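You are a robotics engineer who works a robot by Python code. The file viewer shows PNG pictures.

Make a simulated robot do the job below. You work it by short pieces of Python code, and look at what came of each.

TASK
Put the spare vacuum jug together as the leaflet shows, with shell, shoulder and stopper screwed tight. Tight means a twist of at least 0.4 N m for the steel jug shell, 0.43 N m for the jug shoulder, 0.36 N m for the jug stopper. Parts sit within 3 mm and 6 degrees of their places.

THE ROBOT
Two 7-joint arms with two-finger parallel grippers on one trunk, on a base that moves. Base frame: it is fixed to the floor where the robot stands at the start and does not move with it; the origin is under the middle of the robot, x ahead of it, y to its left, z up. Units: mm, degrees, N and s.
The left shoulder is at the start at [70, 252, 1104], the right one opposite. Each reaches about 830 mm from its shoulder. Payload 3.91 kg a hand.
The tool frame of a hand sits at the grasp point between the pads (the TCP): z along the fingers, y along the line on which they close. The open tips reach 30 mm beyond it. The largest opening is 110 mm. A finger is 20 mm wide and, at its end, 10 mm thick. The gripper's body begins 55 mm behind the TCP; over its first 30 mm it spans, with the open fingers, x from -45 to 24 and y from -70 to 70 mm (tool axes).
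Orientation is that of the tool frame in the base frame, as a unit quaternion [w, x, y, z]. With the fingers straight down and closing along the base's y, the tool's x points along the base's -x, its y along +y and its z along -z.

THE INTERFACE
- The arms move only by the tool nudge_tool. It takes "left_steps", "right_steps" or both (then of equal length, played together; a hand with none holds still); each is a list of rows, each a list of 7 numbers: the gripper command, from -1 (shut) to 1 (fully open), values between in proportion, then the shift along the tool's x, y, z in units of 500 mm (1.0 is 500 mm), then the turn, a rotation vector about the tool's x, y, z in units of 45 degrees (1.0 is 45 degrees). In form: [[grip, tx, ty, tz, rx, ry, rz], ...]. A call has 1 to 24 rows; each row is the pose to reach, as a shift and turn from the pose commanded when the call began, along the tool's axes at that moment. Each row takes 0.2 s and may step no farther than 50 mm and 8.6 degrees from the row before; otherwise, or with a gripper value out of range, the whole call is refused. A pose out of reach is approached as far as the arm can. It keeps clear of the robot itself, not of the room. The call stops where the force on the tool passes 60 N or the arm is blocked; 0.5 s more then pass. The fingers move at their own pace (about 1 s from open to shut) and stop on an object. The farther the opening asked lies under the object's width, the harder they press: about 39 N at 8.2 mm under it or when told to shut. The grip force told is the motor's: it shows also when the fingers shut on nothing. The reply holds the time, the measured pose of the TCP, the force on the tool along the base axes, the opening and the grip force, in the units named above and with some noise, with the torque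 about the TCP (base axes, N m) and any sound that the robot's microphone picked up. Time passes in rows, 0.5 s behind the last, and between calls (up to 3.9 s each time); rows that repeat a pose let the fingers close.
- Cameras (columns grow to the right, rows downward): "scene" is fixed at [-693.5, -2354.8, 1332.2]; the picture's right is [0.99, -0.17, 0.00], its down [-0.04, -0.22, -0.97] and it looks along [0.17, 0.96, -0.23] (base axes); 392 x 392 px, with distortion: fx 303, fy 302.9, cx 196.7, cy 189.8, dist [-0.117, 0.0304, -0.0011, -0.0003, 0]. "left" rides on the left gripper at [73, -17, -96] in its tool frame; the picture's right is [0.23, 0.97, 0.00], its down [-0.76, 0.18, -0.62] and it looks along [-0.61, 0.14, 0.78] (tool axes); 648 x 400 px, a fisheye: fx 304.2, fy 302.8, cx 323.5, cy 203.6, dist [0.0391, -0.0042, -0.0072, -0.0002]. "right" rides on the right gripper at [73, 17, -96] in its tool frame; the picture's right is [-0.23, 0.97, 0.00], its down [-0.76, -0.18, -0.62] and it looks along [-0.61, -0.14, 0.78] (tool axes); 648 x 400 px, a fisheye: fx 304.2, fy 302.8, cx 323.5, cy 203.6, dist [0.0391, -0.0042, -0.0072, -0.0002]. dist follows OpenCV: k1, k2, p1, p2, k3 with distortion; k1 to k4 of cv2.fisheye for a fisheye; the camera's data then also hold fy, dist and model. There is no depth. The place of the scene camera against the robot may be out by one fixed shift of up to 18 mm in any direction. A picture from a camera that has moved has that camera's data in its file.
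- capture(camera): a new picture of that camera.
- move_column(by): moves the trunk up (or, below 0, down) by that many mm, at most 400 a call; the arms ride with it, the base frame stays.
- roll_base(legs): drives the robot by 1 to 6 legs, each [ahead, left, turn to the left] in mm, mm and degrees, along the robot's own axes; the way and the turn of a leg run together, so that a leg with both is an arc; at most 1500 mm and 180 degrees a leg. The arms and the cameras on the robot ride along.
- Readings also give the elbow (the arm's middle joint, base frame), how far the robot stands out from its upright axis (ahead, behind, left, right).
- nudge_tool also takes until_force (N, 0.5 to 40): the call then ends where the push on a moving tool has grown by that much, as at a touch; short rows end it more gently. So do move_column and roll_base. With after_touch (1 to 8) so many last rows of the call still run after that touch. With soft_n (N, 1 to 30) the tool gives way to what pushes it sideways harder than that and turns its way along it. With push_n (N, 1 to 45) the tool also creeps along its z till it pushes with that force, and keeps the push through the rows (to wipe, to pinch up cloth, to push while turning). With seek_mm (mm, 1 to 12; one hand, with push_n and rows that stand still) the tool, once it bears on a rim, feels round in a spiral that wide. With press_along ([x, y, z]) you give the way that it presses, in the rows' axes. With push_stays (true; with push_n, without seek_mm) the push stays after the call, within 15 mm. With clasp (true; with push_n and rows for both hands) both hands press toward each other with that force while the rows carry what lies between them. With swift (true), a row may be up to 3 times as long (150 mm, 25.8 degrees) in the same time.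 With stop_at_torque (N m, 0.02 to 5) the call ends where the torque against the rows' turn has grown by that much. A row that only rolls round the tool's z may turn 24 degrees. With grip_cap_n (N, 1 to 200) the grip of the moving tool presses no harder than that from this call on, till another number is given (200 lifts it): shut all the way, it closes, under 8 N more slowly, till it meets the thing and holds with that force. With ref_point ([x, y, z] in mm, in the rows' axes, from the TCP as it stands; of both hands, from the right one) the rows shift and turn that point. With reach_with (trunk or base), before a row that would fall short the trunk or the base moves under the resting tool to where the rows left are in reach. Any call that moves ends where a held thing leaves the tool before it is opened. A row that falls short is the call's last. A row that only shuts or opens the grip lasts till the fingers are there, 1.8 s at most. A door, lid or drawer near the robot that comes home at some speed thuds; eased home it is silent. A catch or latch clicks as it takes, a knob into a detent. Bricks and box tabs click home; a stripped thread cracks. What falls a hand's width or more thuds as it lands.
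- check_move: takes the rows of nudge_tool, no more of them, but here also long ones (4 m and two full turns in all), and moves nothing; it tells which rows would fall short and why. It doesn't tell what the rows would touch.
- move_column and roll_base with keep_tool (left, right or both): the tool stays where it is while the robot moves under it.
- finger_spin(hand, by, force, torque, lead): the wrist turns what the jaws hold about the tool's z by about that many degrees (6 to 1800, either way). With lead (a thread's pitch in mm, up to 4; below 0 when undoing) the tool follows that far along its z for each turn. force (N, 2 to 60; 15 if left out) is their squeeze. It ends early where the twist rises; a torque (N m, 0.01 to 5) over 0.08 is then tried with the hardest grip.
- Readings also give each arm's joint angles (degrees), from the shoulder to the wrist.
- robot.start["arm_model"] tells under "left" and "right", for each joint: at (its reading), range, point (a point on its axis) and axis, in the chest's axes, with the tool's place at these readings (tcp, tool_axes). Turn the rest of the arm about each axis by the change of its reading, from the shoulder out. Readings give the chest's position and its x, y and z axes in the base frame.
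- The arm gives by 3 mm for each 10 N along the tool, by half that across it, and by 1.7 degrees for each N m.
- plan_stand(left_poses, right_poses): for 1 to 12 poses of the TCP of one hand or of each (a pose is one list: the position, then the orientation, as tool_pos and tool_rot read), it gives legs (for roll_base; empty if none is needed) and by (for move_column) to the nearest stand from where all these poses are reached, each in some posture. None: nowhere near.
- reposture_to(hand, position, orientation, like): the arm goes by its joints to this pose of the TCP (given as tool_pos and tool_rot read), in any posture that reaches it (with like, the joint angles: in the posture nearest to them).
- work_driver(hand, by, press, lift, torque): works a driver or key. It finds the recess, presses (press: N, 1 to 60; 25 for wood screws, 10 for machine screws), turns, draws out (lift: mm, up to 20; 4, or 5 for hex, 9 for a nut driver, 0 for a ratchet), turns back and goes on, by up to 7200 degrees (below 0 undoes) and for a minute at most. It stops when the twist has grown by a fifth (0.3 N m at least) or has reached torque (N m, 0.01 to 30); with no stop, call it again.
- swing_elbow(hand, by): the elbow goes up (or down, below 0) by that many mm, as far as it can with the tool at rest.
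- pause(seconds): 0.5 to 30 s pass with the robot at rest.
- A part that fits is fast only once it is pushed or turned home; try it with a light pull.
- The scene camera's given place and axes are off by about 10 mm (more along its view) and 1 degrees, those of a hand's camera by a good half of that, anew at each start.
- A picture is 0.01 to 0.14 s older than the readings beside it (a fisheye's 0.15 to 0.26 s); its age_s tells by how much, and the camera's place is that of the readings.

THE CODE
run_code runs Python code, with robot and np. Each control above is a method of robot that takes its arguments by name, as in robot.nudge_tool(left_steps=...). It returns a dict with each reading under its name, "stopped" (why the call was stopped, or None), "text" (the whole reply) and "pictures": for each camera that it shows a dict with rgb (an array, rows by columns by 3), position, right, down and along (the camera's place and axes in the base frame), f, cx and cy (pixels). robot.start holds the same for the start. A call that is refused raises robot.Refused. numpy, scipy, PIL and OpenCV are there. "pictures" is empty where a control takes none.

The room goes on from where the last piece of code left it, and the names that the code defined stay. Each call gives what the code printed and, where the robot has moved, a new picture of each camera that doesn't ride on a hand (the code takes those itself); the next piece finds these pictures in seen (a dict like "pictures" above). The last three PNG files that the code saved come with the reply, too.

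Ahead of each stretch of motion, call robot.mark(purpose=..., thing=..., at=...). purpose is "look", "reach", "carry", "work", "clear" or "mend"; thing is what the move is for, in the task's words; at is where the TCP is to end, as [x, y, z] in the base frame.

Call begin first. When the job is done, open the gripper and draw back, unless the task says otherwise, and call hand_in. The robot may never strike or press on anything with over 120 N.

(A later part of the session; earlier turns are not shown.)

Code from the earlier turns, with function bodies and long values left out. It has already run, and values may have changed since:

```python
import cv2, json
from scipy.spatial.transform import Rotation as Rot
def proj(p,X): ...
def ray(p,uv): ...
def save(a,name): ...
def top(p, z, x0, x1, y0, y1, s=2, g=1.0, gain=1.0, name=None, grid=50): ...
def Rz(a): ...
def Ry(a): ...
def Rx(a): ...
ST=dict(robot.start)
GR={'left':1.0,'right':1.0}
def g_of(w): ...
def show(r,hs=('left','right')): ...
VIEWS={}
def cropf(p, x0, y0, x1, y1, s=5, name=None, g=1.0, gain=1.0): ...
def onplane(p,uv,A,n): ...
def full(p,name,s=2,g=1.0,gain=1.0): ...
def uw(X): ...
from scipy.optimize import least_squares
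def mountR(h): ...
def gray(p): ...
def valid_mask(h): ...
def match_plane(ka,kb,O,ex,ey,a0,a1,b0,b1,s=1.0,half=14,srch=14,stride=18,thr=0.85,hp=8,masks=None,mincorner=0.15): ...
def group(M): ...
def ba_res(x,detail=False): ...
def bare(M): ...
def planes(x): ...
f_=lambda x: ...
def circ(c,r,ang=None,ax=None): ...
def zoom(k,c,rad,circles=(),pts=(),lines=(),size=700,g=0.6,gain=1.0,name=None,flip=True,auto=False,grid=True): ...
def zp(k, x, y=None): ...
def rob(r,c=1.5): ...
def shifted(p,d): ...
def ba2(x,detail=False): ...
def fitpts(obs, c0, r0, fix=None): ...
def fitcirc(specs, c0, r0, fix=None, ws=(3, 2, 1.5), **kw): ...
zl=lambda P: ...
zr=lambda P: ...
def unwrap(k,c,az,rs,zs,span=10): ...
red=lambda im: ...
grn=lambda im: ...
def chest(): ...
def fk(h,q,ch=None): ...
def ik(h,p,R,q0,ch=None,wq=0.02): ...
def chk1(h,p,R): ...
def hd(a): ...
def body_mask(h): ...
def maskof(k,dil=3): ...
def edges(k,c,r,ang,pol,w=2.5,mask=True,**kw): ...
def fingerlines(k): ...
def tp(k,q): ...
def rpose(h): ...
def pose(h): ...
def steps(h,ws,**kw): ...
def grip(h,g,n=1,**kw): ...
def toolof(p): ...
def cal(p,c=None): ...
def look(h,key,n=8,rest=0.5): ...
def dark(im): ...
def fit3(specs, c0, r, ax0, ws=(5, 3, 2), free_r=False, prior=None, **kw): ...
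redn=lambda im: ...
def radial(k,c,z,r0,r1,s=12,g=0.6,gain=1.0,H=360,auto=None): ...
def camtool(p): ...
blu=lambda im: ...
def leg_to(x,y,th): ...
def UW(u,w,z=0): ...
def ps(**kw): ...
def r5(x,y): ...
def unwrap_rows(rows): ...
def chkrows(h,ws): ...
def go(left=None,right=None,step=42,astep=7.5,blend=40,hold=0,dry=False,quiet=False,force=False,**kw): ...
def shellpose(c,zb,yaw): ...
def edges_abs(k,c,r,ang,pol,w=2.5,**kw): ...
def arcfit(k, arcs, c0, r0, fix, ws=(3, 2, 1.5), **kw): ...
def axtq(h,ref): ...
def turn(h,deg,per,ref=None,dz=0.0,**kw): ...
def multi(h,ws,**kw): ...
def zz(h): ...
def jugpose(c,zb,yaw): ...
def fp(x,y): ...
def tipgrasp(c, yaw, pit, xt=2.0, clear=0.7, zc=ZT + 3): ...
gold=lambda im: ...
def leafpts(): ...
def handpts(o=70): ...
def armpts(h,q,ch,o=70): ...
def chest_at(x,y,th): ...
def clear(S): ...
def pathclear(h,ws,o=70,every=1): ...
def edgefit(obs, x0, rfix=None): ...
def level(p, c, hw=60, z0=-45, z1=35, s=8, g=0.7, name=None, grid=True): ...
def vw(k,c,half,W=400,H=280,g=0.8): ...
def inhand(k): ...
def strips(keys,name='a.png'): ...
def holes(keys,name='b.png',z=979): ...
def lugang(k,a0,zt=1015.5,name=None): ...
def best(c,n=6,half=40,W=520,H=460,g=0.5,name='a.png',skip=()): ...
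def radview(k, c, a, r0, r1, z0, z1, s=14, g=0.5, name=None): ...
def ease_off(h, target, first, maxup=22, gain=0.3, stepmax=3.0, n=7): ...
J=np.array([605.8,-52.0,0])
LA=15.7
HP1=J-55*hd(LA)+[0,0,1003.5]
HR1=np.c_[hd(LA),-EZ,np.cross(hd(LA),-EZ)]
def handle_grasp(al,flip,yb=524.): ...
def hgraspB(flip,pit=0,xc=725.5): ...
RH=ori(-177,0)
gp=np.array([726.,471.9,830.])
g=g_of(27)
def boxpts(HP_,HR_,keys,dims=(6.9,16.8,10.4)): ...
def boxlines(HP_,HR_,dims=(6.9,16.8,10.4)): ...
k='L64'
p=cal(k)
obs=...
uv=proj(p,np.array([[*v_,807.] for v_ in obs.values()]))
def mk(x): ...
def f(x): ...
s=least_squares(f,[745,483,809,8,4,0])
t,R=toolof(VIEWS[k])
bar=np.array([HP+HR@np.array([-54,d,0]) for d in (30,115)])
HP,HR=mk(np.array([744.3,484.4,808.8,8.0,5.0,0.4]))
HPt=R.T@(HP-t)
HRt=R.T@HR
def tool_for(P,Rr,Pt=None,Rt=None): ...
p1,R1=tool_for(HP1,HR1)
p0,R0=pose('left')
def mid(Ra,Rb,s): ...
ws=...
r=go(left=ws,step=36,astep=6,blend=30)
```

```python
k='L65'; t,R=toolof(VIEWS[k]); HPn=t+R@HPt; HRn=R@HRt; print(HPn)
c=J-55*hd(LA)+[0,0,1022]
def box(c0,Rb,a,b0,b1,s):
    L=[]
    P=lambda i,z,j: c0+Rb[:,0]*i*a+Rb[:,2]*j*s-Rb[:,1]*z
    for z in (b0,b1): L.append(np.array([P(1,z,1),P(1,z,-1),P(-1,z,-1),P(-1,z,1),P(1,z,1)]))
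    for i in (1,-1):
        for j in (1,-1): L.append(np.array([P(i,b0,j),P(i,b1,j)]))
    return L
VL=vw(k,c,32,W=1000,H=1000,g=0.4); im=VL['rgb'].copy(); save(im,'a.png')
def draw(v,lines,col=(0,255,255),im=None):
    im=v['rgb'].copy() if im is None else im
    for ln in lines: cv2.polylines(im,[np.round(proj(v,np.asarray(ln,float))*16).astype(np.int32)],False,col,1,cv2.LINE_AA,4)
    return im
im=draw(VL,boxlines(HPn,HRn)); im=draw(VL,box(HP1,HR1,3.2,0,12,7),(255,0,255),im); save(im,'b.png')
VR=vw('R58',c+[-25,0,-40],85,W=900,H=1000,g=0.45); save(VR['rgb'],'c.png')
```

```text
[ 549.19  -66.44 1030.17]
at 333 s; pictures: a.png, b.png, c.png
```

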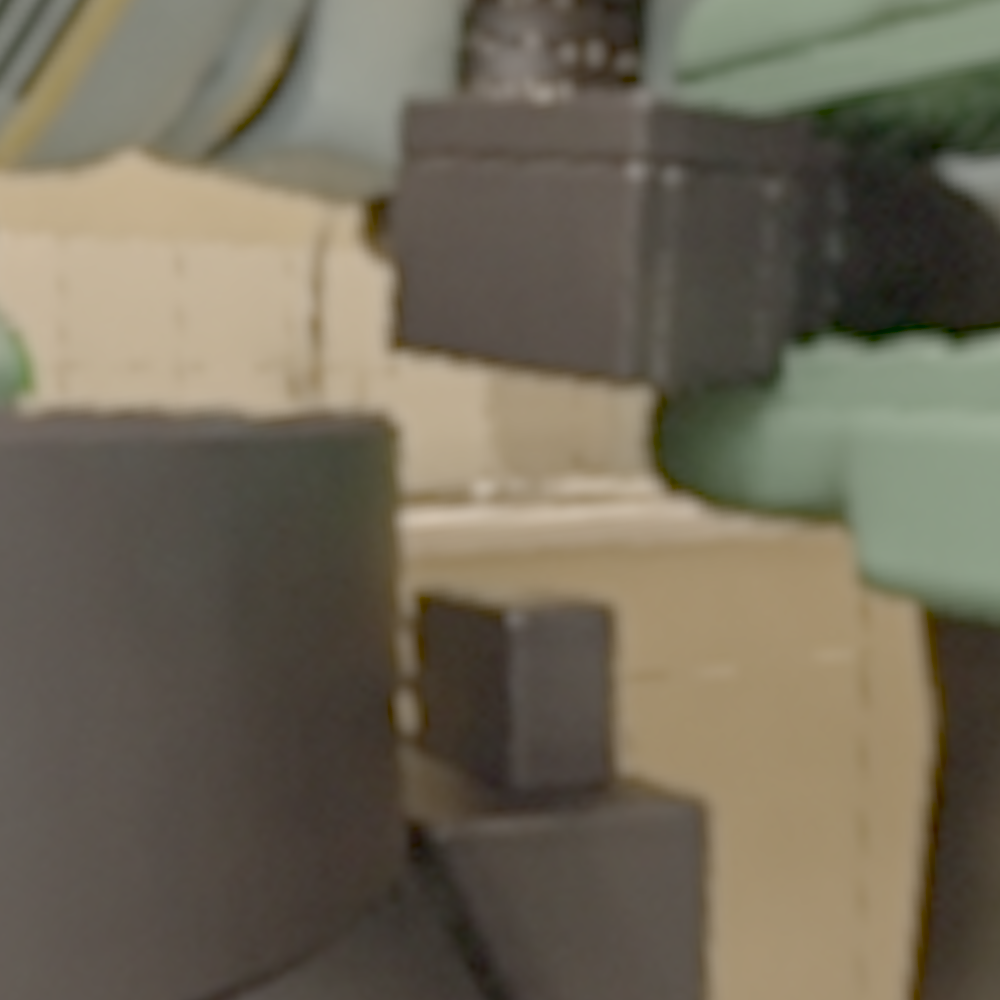

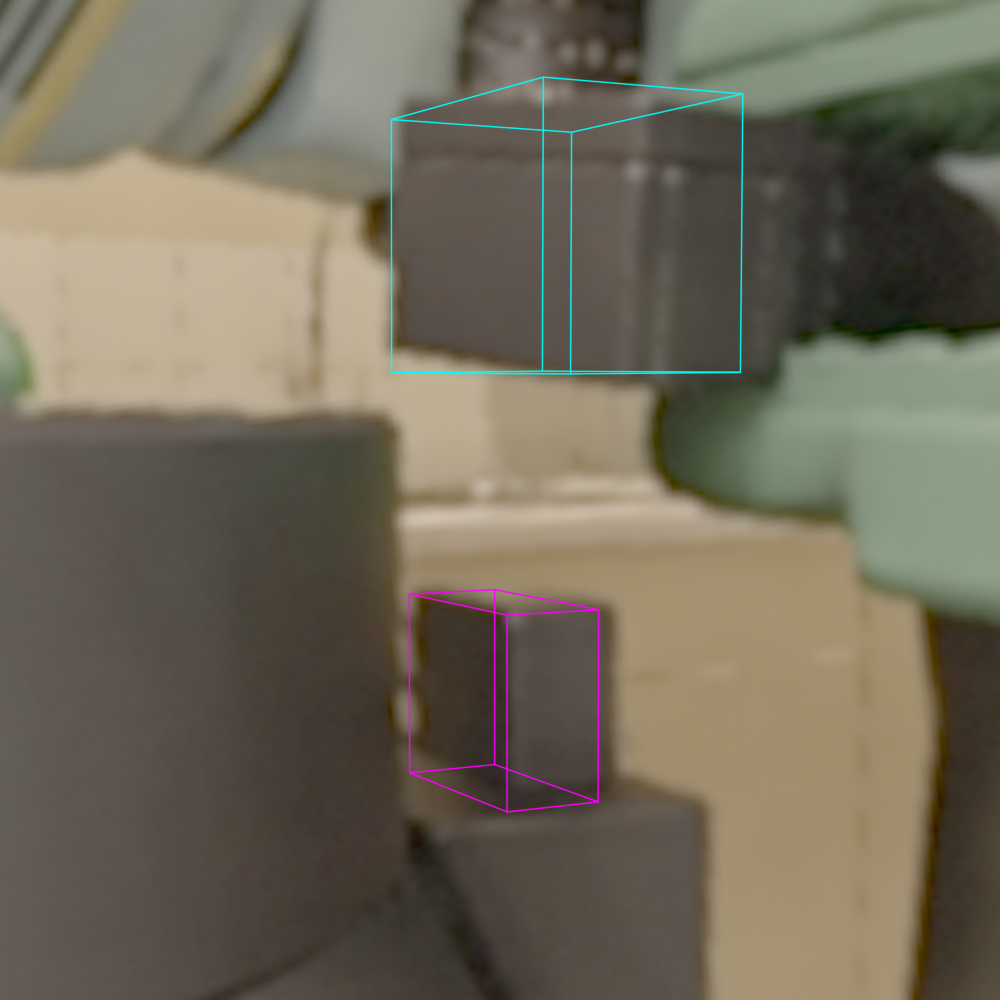

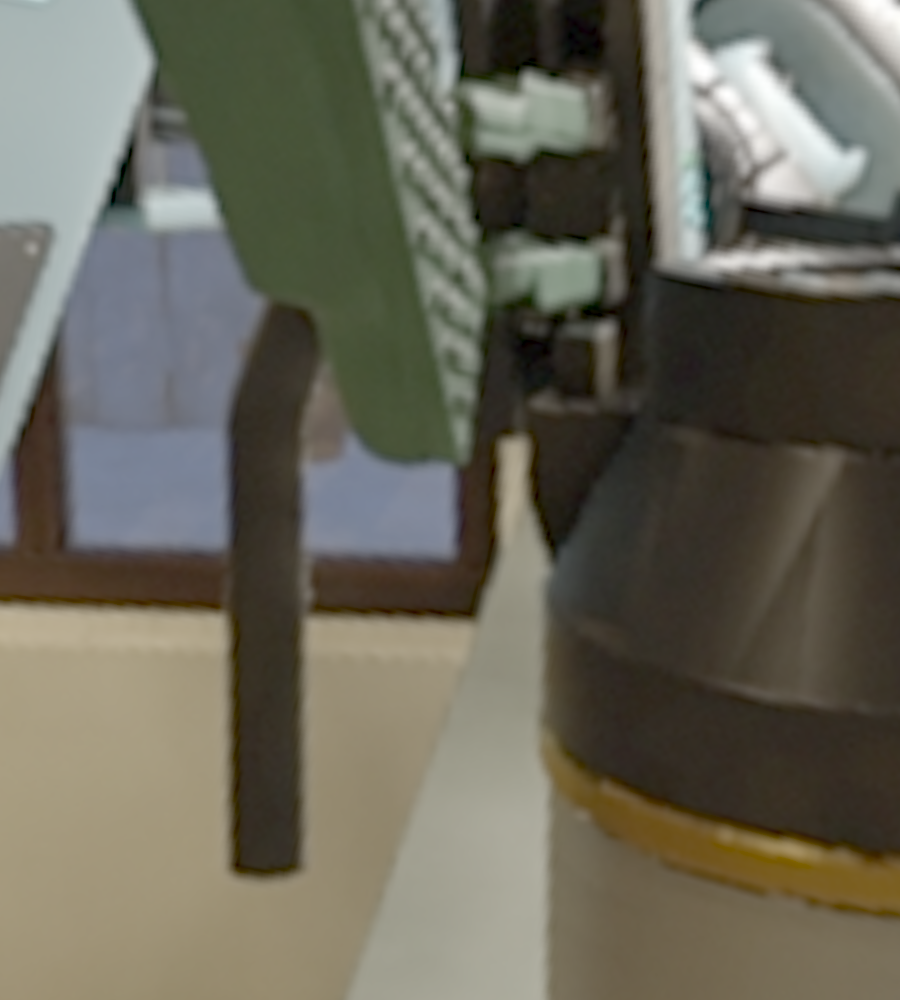

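```python
def fit_handle(VL,corners,barobs,P0,R0_):
    keys=list(corners); uv=np.array([corners[k_] for k_ in keys],float)
    def mk2(x): return P0+x[:3],Rot.from_rotvec(x[3:6],degrees=True).as_matrix()@R0_
    def f(x):
        P,R_=mk2(x); d=np.linalg.norm(P-VL['position'])
        o=list(((proj(VL,boxpts(P,R_,keys))-uv)*d/VL['f']).ravel())
        A=P+R_@np.array([-54,0,0]); e=R_[:,1]
        for cam,px in barobs:
            dr=ray(cam,px); n=np.cross(dr,e); n/=np.linalg.norm(n); o.append(0.6*(A-cam['position'])@n)
        return o
    s=least_squares(f,np.zeros(6),loss='soft_l1',f_scale=0.5); print('res',np.round(s.fun,1)); return mk2(s.x)
corners={(1,1,-1):(403,100),(1,0,-1):(394,348),(1,1,1):(645,95),(1,0,1):(637,386),(-1,1,1):(808,118),(-1,0,1):(783,380)}
pL=cal('L65')
barobs=[(pL,fp(815,419)),(pL,fp(1050,465)),(VR,(266,440)),(VR,(265,865))]
Pn,Rn=fit_handle(VL,corners,barobs,HPn,HRn); print(Pn,Rn, Rot.from_matrix(HR1@Rn.T).as_rotvec(degrees=True))
im=draw(VL,boxlines(Pn,Rn)); save(im,'a.png')
save(draw(VR,boxlines(Pn,Rn)+[np.array([Pn+Rn@np.array([-54,d,0]) for d in (30,115)])]+box(HP1,HR1,3.2,0,12,7)),'b.png')
```

```text
res [ 0.2 -0.5 -0.1  0.8  0.2 -0.5 -0.6  0.3 -0.1 -0.5  0.1  0.7  0.2 -0.1  0.6 -0.1]
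[ 548.4   -62.72 1029.95] [[ 0.86  0.05 -0.51]
 [ 0.51 -0.08  0.85]
 [-0.   -1.   -0.09]] [  4.97   1.97 -15.11]
at 333 s; pictures: a.png, b.png
```

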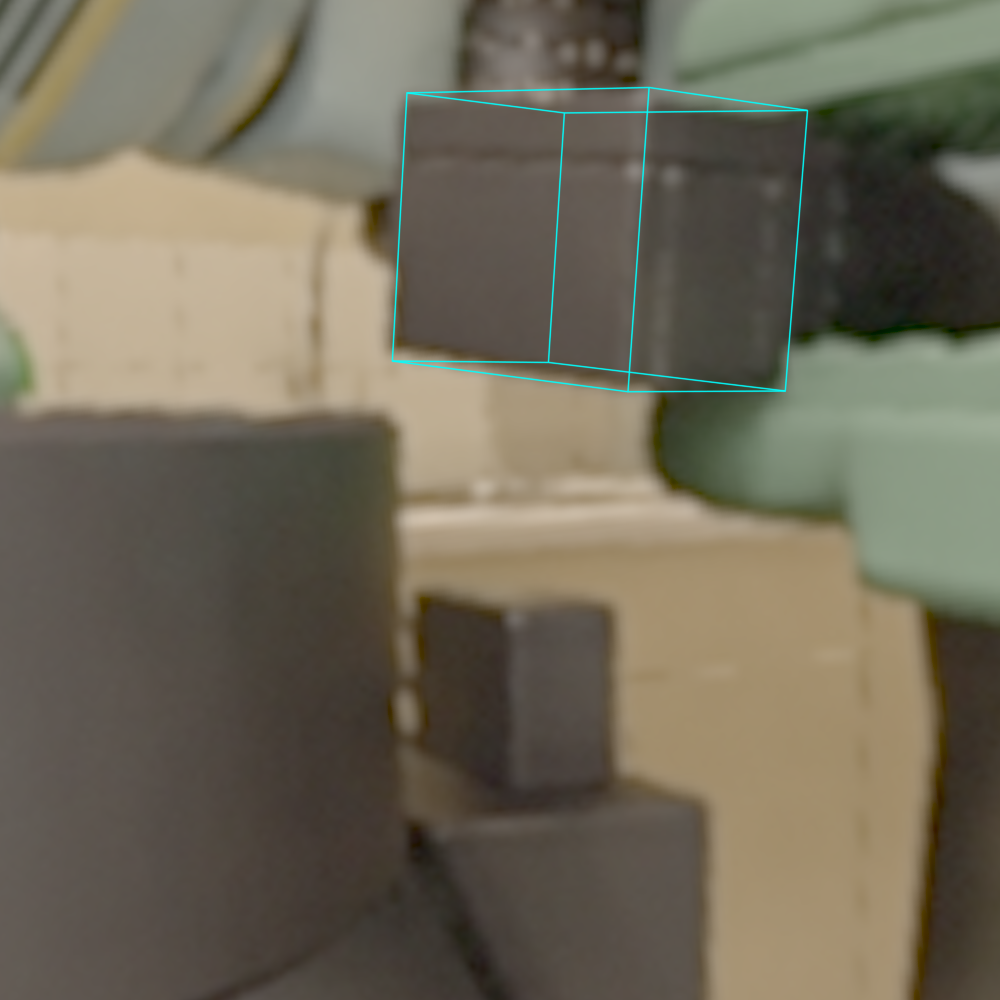

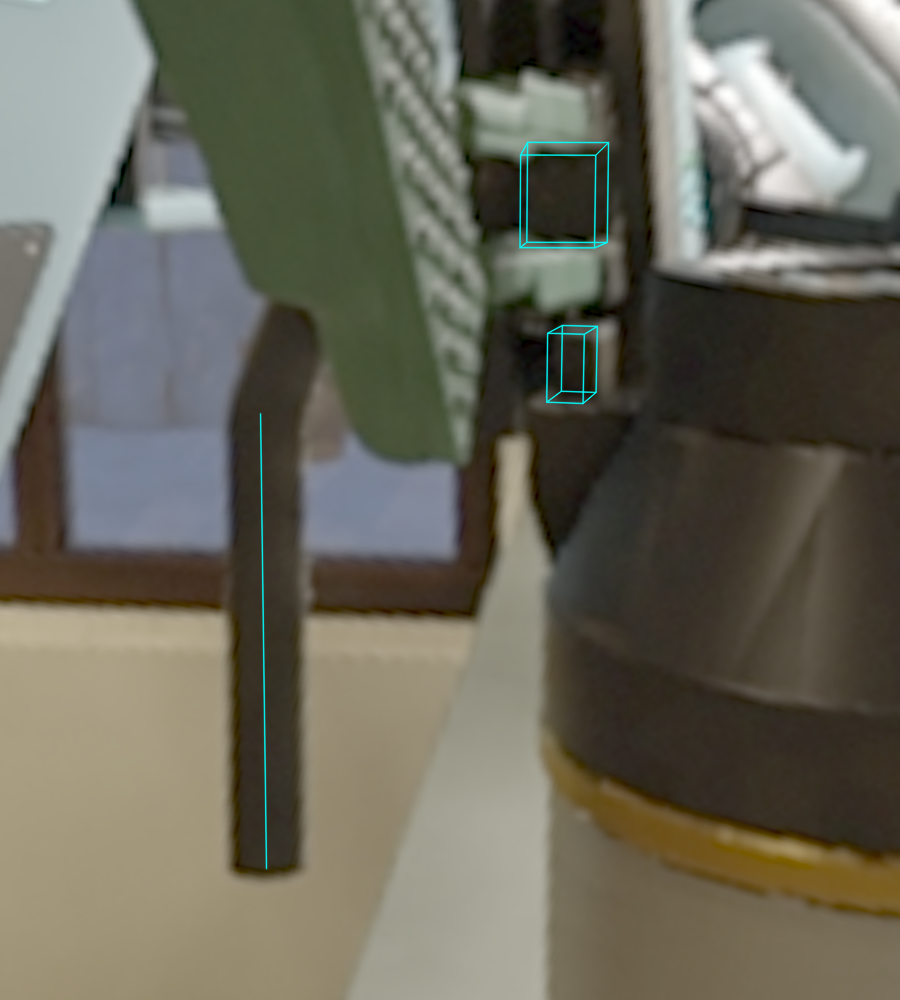

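```python
t,R=toolof(VIEWS['L65']); HPt=R.T@(Pn+[0,-1.5,0]-t); HRt=R.T@Rn
HP1=J-55.6*hd(LA)+[0,0,1003.5]
p1,R1=tool_for(HP1+[0,0,17],HR1); print(p1,R1[:,2],R1[:,1])
p0,R0=pose('left'); P0=p0+R0@HPt
ws=[]
for s_ in (0.25,0.55,0.85,1.0):
    Rm=mid(R0,R1,s_); P=P0+(HP1+[0,0,17]-P0)*np.array([s_,s_,s_**2]); ws.append((P-Rm@HPt,Rm,-1))
r=multi('left',ws)
look('left','L66'); look('right','R59',rest=0)
VL=vw('L66',c-[0,0,4],28,W=1000,H=1000,g=0.4); save(VL['rgb'],'a.png')
VR=vw('R59',c+[-25,0,-40],85,W=900,H=1000,g=0.45); VR2=vw('R59',c-[0,0,4],28,W=700,H=700,g=0.4); save(VR['rgb'],'b.png'); save(VR2['rgb'],'c.png')
```

```text
[ 532.48  -47.94 1030.66] [-0.07 -0.99 -0.08] [-0.07 -0.07  1.  ]
t 333.9 stopped: None
  left [533.3, -48.6, 1031.3] z [-0.072, -0.994, -0.076] yaw 135.7 F [0.2, 0.2, -1.1] T [0.03, -0.01, 0.0] open 14.1 gf 38.7 
     q [92.4, 40.5, -71.2, 122.0, 124.8, -24.1, -144.0] elb [442.1, 428.9, 996.7]
  >> left joints allow a turn about the tool's z of: [40.0, -350.0]
  >> stops so far: 2
at 334 s; pictures: scene, a.png, b.png, c.png
```

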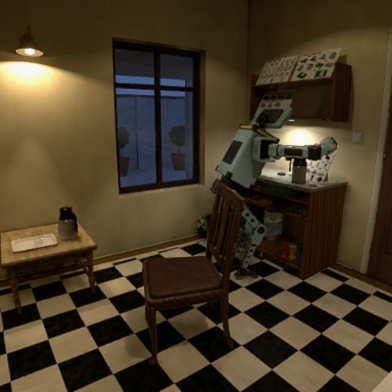

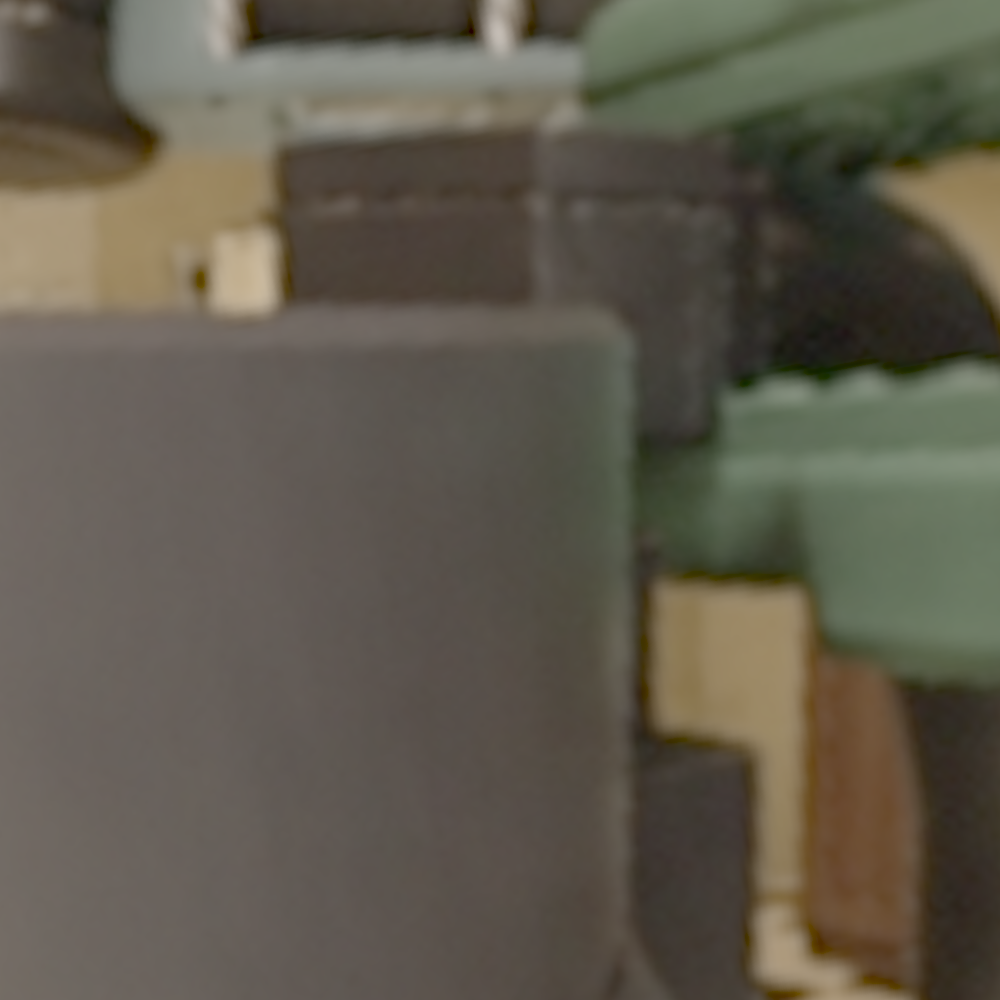

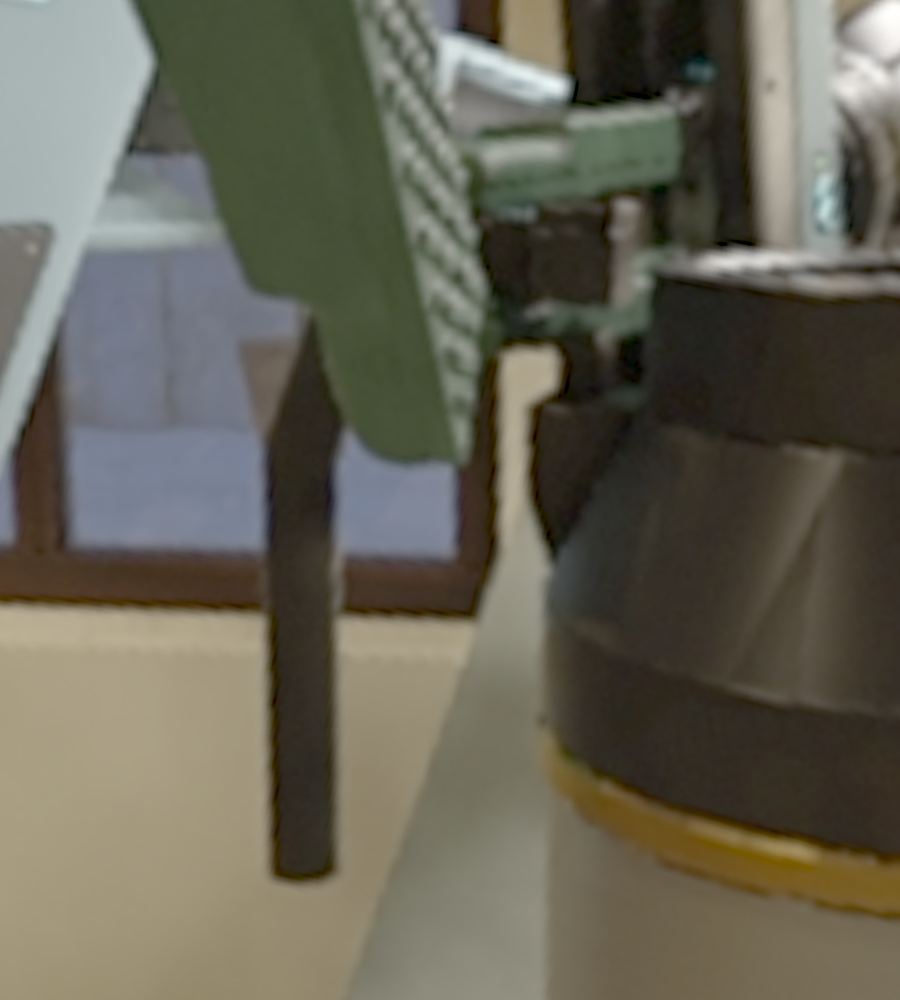

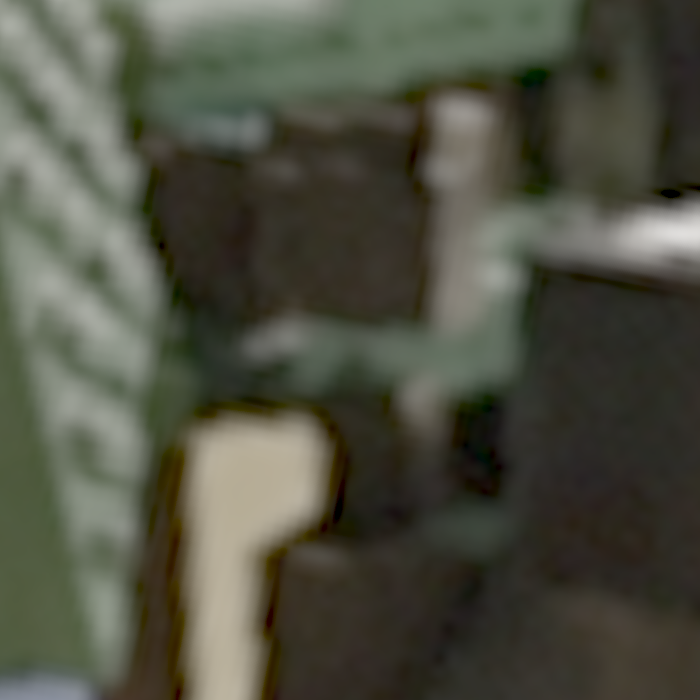

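```python
t,R=toolof(VIEWS['L66']); pL=cal('L66'); full(pL,'a.png',g=0.6)
a=cropf(VIEWS['L65'],300,180,560,310,s=3,g=0.5); b=cropf(VIEWS['L66'],300,180,560,310,s=3,g=0.5); save(np.vstack([a,b]),'b.png')
Pn,Rn=t+R@HPt,R@HRt
im=draw(VL,boxlines(Pn,Rn)); im=draw(VL,box(HP1,HR1,3.3,0,12,7)+box(HP1,HR1,7.3,-10,0,10.5),(255,0,255),im); save(im,'c.png'); print(Pn,HP1)
```

```text
[ 553.22  -67.21 1021.42] [ 552.27  -67.05 1003.5 ]
at 334 s; pictures: a.png, b.png, c.png
```

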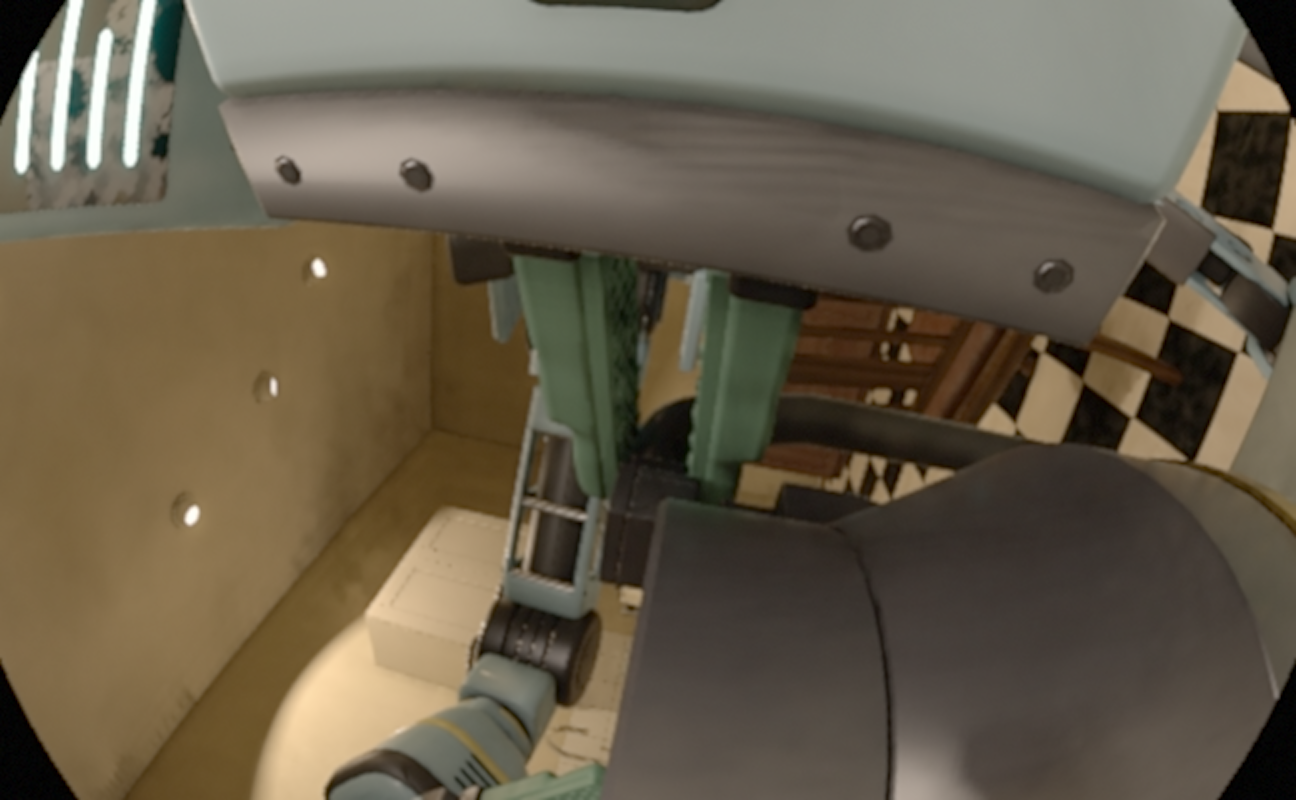

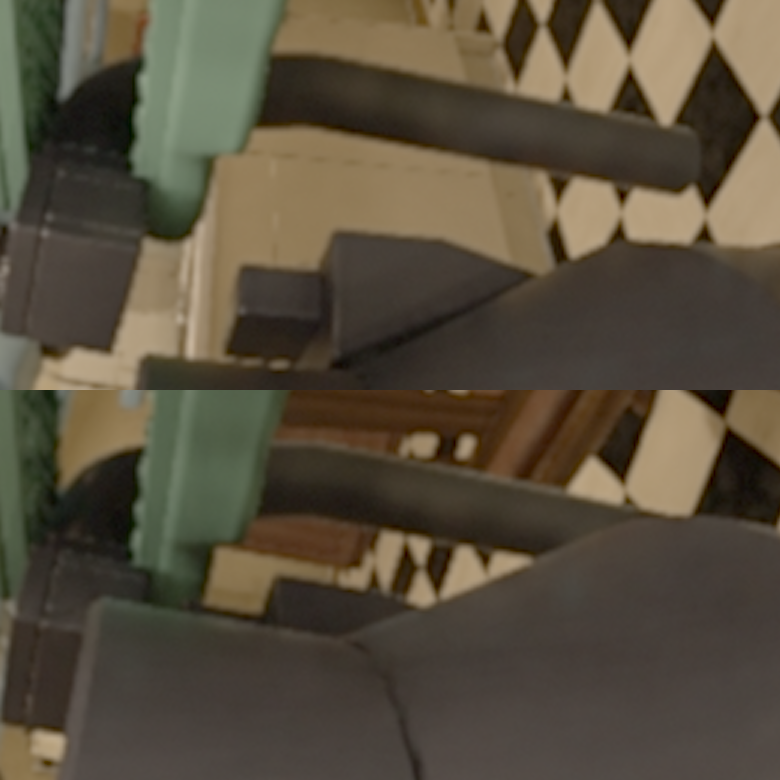

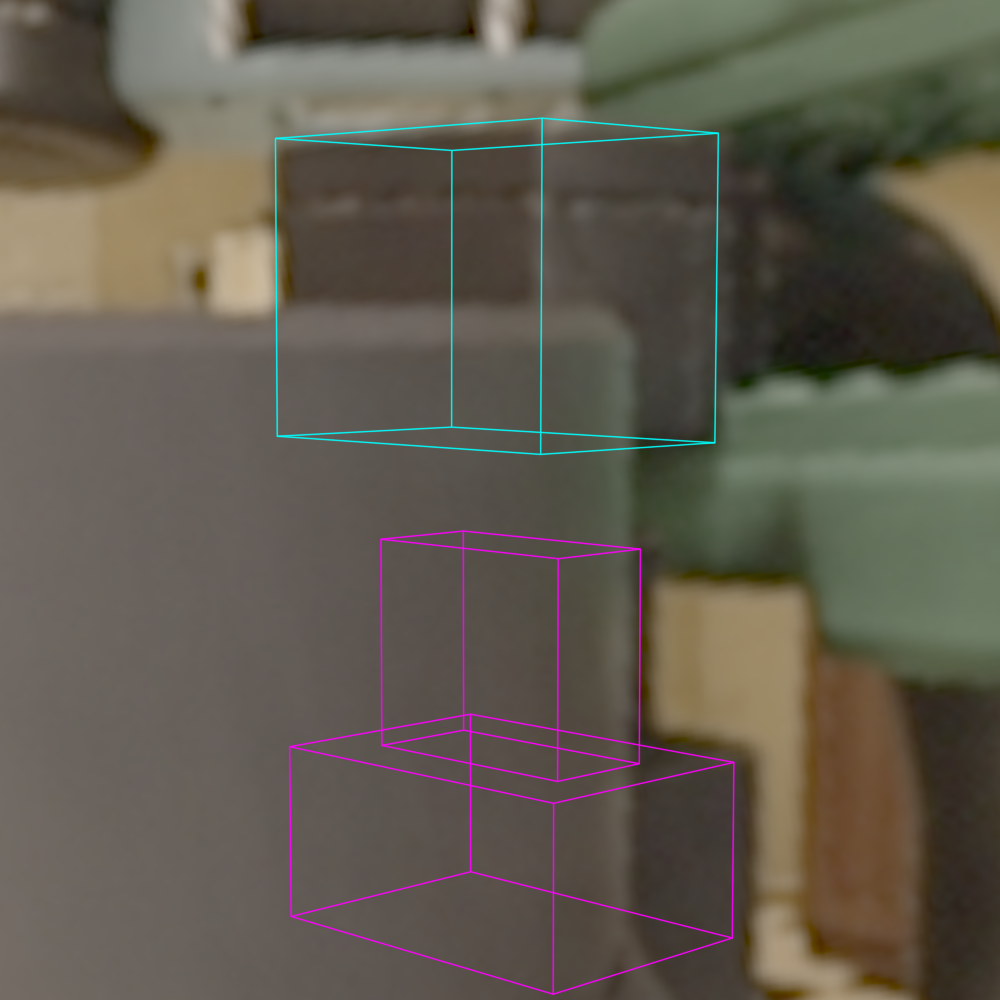

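```python
p0,R0=pose('left'); d=np.array([-0.15,2.0,0])
robot.mark(purpose='work',thing='handle',at=(p0+d-[0,0,18]).tolist())
r=steps('left',[(p0+d+[0,0,-z],R0) for z in (1,3,5,7,9,11,13,15,17,19,21,23)],until_force=7)
look('left','L67'); look('right','R60',rest=0)
VL=vw('L67',c-[0,0,8],28,W=700,H=700,g=0.4); VR2=vw('R60',c-[0,0,8],28,W=700,H=700,g=0.4); save(np.hstack([VL['rgb'],VR2['rgb']]),'a.png'); show(ST,('left',))
```

```text
t 336.6 stopped: stopped in row 9 (left hand): the force on the tool changed by as much as was asked; the commanded pose now lies on the row's line, as far along as the tool got
  left [533.8, -47.6, 1021.5] z [-0.072, -0.994, -0.076] yaw 135.7 F [-0.7, 0.7, 0.4] T [0.0, 0.0, 0.0] open 14.2 gf 38.9 
     q [90.2, 40.4, -70.4, 121.5, 124.3, -24.8, -145.4] elb [440.0, 426.2, 988.1]
  >> left joints allow a turn about the tool's z of: [40.0, -350.0]
  >> stops so far: 2
  >> stopped in row 9 (left hand): the force on the tool changed by as much as was asked; the commanded pose now lies on the row's line, as far along as the tool got
t 337.1 stopped: None
  left [533.8, -47.6, 1021.5] z [-0.072, -0.994, -0.076] yaw 135.7 F [-0.1, -0.1, 0.8] T [-0.04, -0.02, 0.0] open 14.2 gf 38.7 
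     q [90.2, 40.4, -70.4, 121.5, 124.3, -24.8, -145.4] elb [440.0, 426.2, 988.1]
  >> stops so far: 2
at 337 s; pictures: scene, a.png
```

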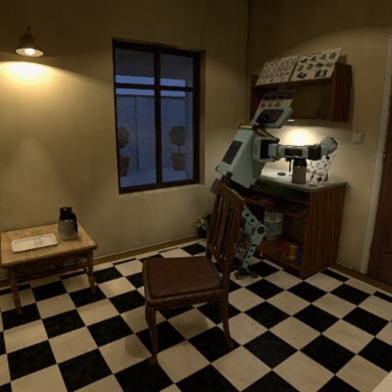

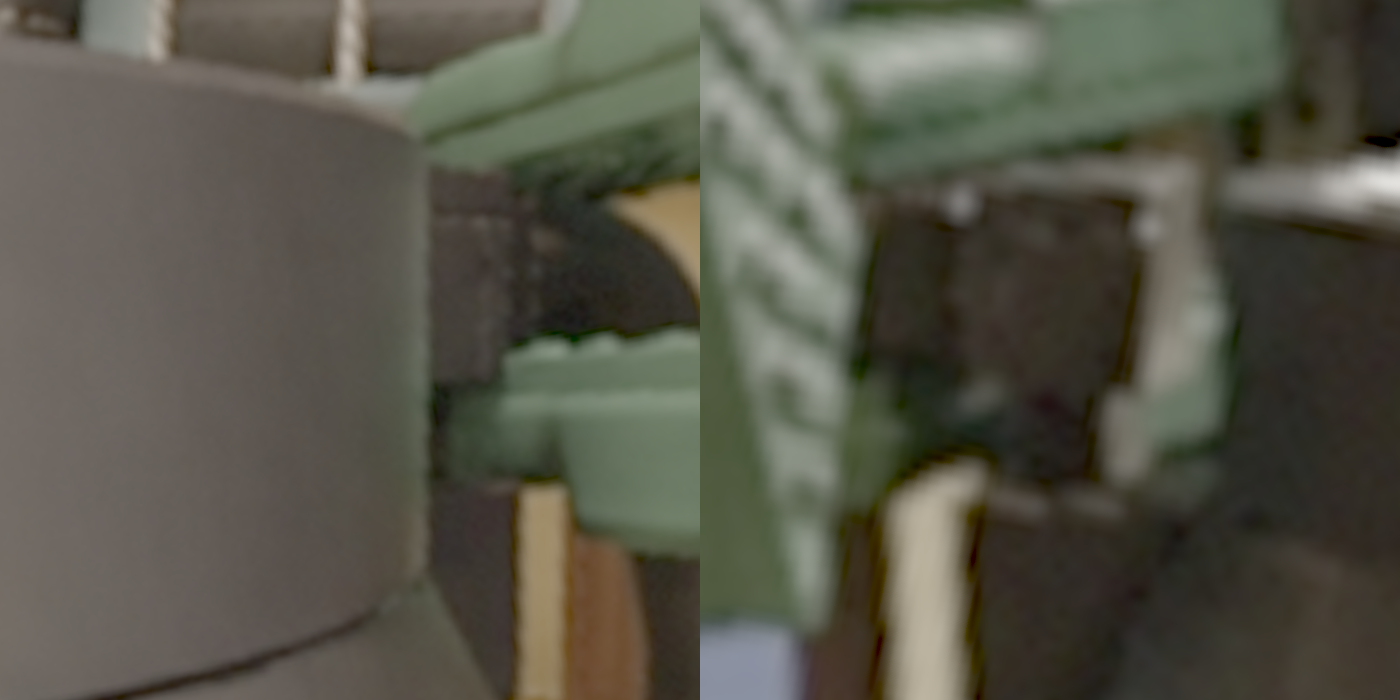

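```python
robot.mark(purpose='mend',thing='handle',at=[528.,-49.,1013.])
p0,R0=pose('left'); piv=np.array([-6,0,26.]); C0=p0+R0@piv+[0,0,2.2]; g=g_of(18.5)
ws=[(C0-R0@piv,R0,g)]*2+[(C0-Rz(a)@R0@piv,Rz(a)@R0,g) for a in (4,9,14,17)]
r=multi('left',ws)
look('left','L68'); look('right','R61',rest=0)
VL=vw('L68',c-[0,0,8],34,W=700,H=700,g=0.4); VR2=vw('R61',c-[0,0,8],34,W=700,H=700,g=0.4); save(np.hstack([VL['rgb'],VR2['rgb']]),'a.png'); full(cal('L68'),'b.png',g=0.6)
```

```text
t 338.9 stopped: None
  left [527.4, -46.3, 1021.4] z [0.224, -0.972, -0.076] yaw 154.6 F [0.6, 0.4, -1.0] T [0.02, 0.02, 0.0] open 18.3 gf 0.1 
     q [130.1, 39.8, -117.9, 133.7, 125.9, 22.1, -134.1] elb [467.7, 423.7, 1149.8]
  >> left joints allow a turn about the tool's z of: [60.0, -350.0]
  >> stops so far: 2
at 339 s; pictures: scene, a.png, b.png
```

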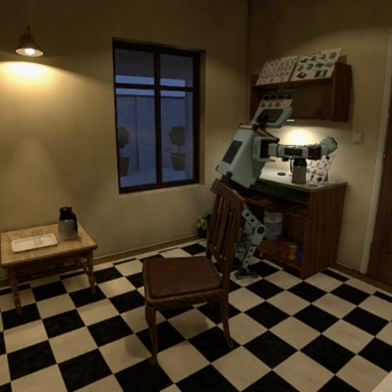

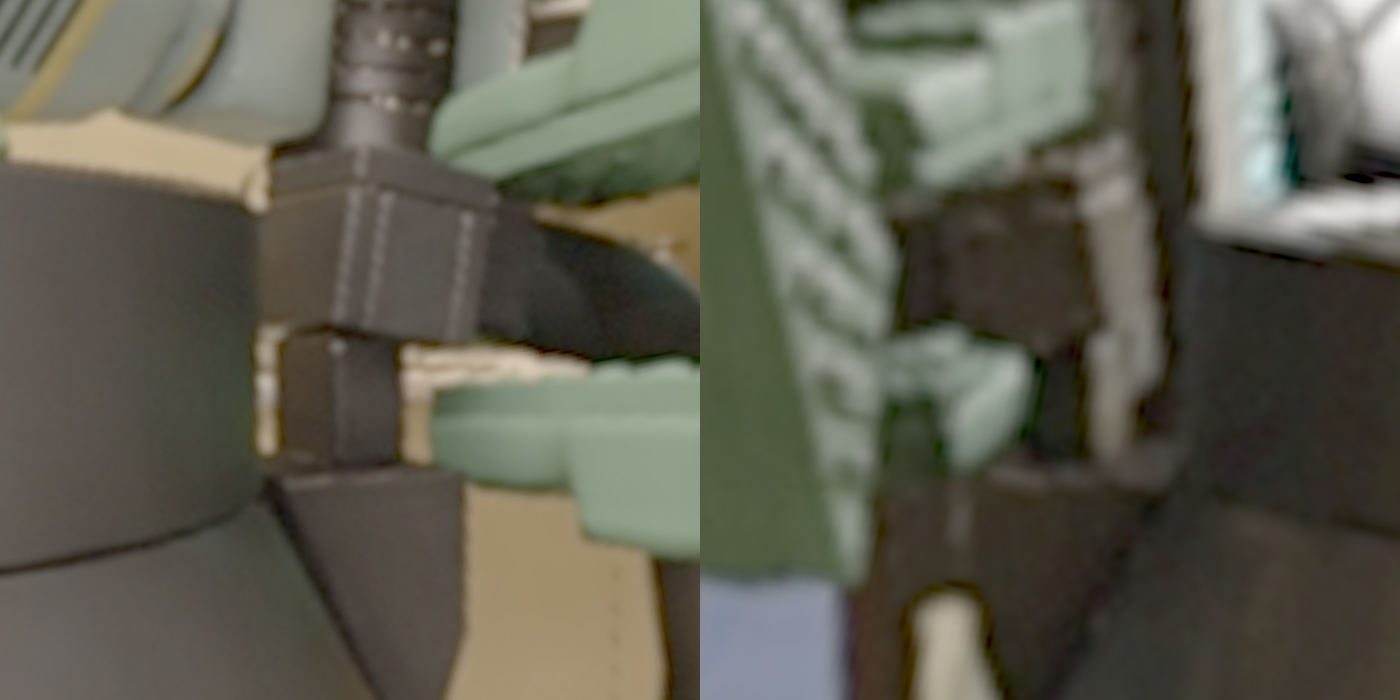

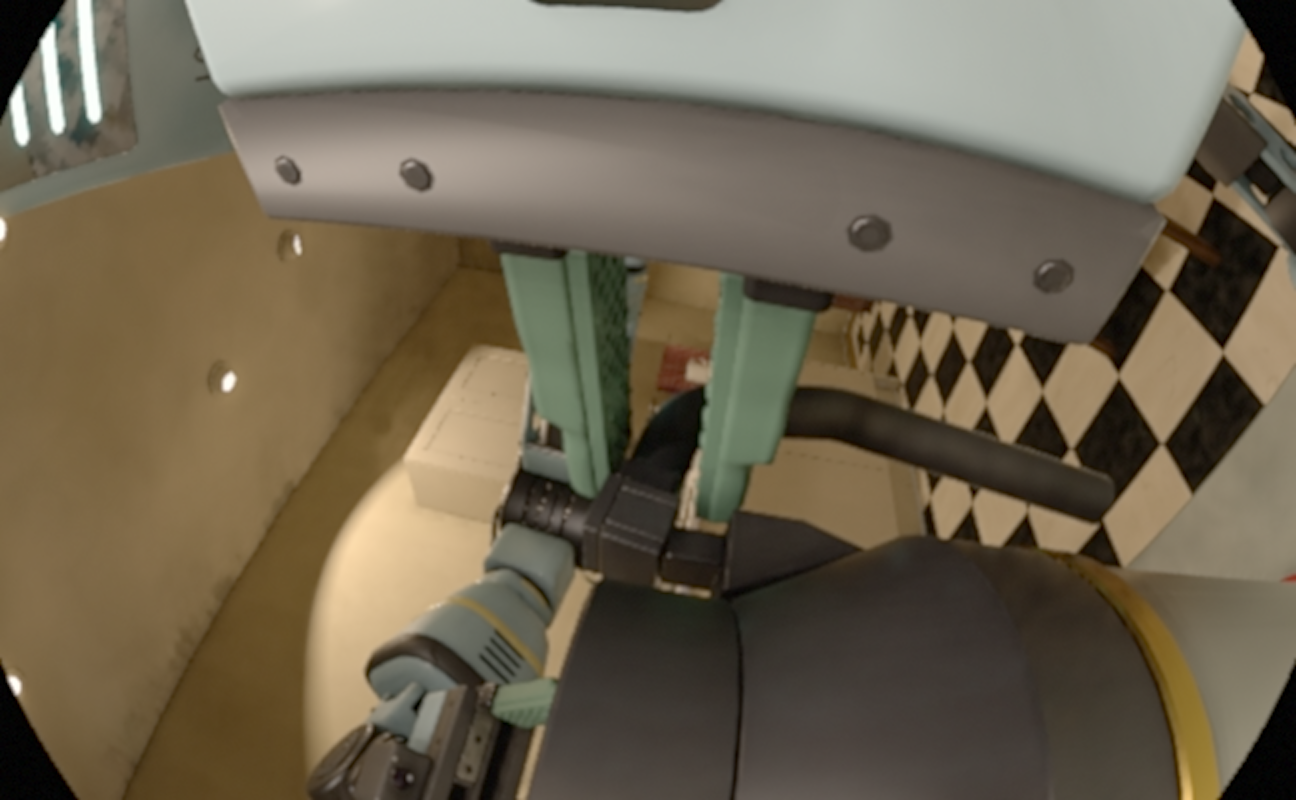

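```python
p0,R0=pose('left')
r=steps('left',[(p0+[0,0,3],R0,GR['left']),(p0+[0,0,6],R0,-1),(p0+[0,0,7],R0,-1),(p0+[0,0,7],R0,-1)])
look('left','L69'); look('right','R62',rest=0)
VL=vw('L69',c-[0,0,2],30,W=1000,H=1000,g=0.4); save(VL['rgb'],'a.png')
VR=vw('R62',c+[-25,0,-40],85,W=900,H=1000,g=0.45); VR2=vw('R62',c-[0,0,4],28,W=700,H=700,g=0.4); save(np.hstack([VR['rgb'],np.vstack([VR2['rgb'],np.zeros((300,700,3))])]),'c.png'); full(cal('L69'),'b.png',g=0.6)
```

```text
t 340.3 stopped: None
  left [525.4, -45.9, 1030.0] z [0.22, -0.972, -0.079] yaw 156.0 F [0.3, 0.3, -1.2] T [0.09, -0.01, 0.01] open 13.4 gf 39.3 
     q [131.4, 39.8, -117.8, 134.1, 127.0, 21.8, -133.9] elb [464.0, 424.7, 1154.4]
  >> left joints allow a turn about the tool's z of: [60.0, -350.0]
  >> stops so far: 2
at 341 s; pictures: scene, a.png, c.png, b.png
```

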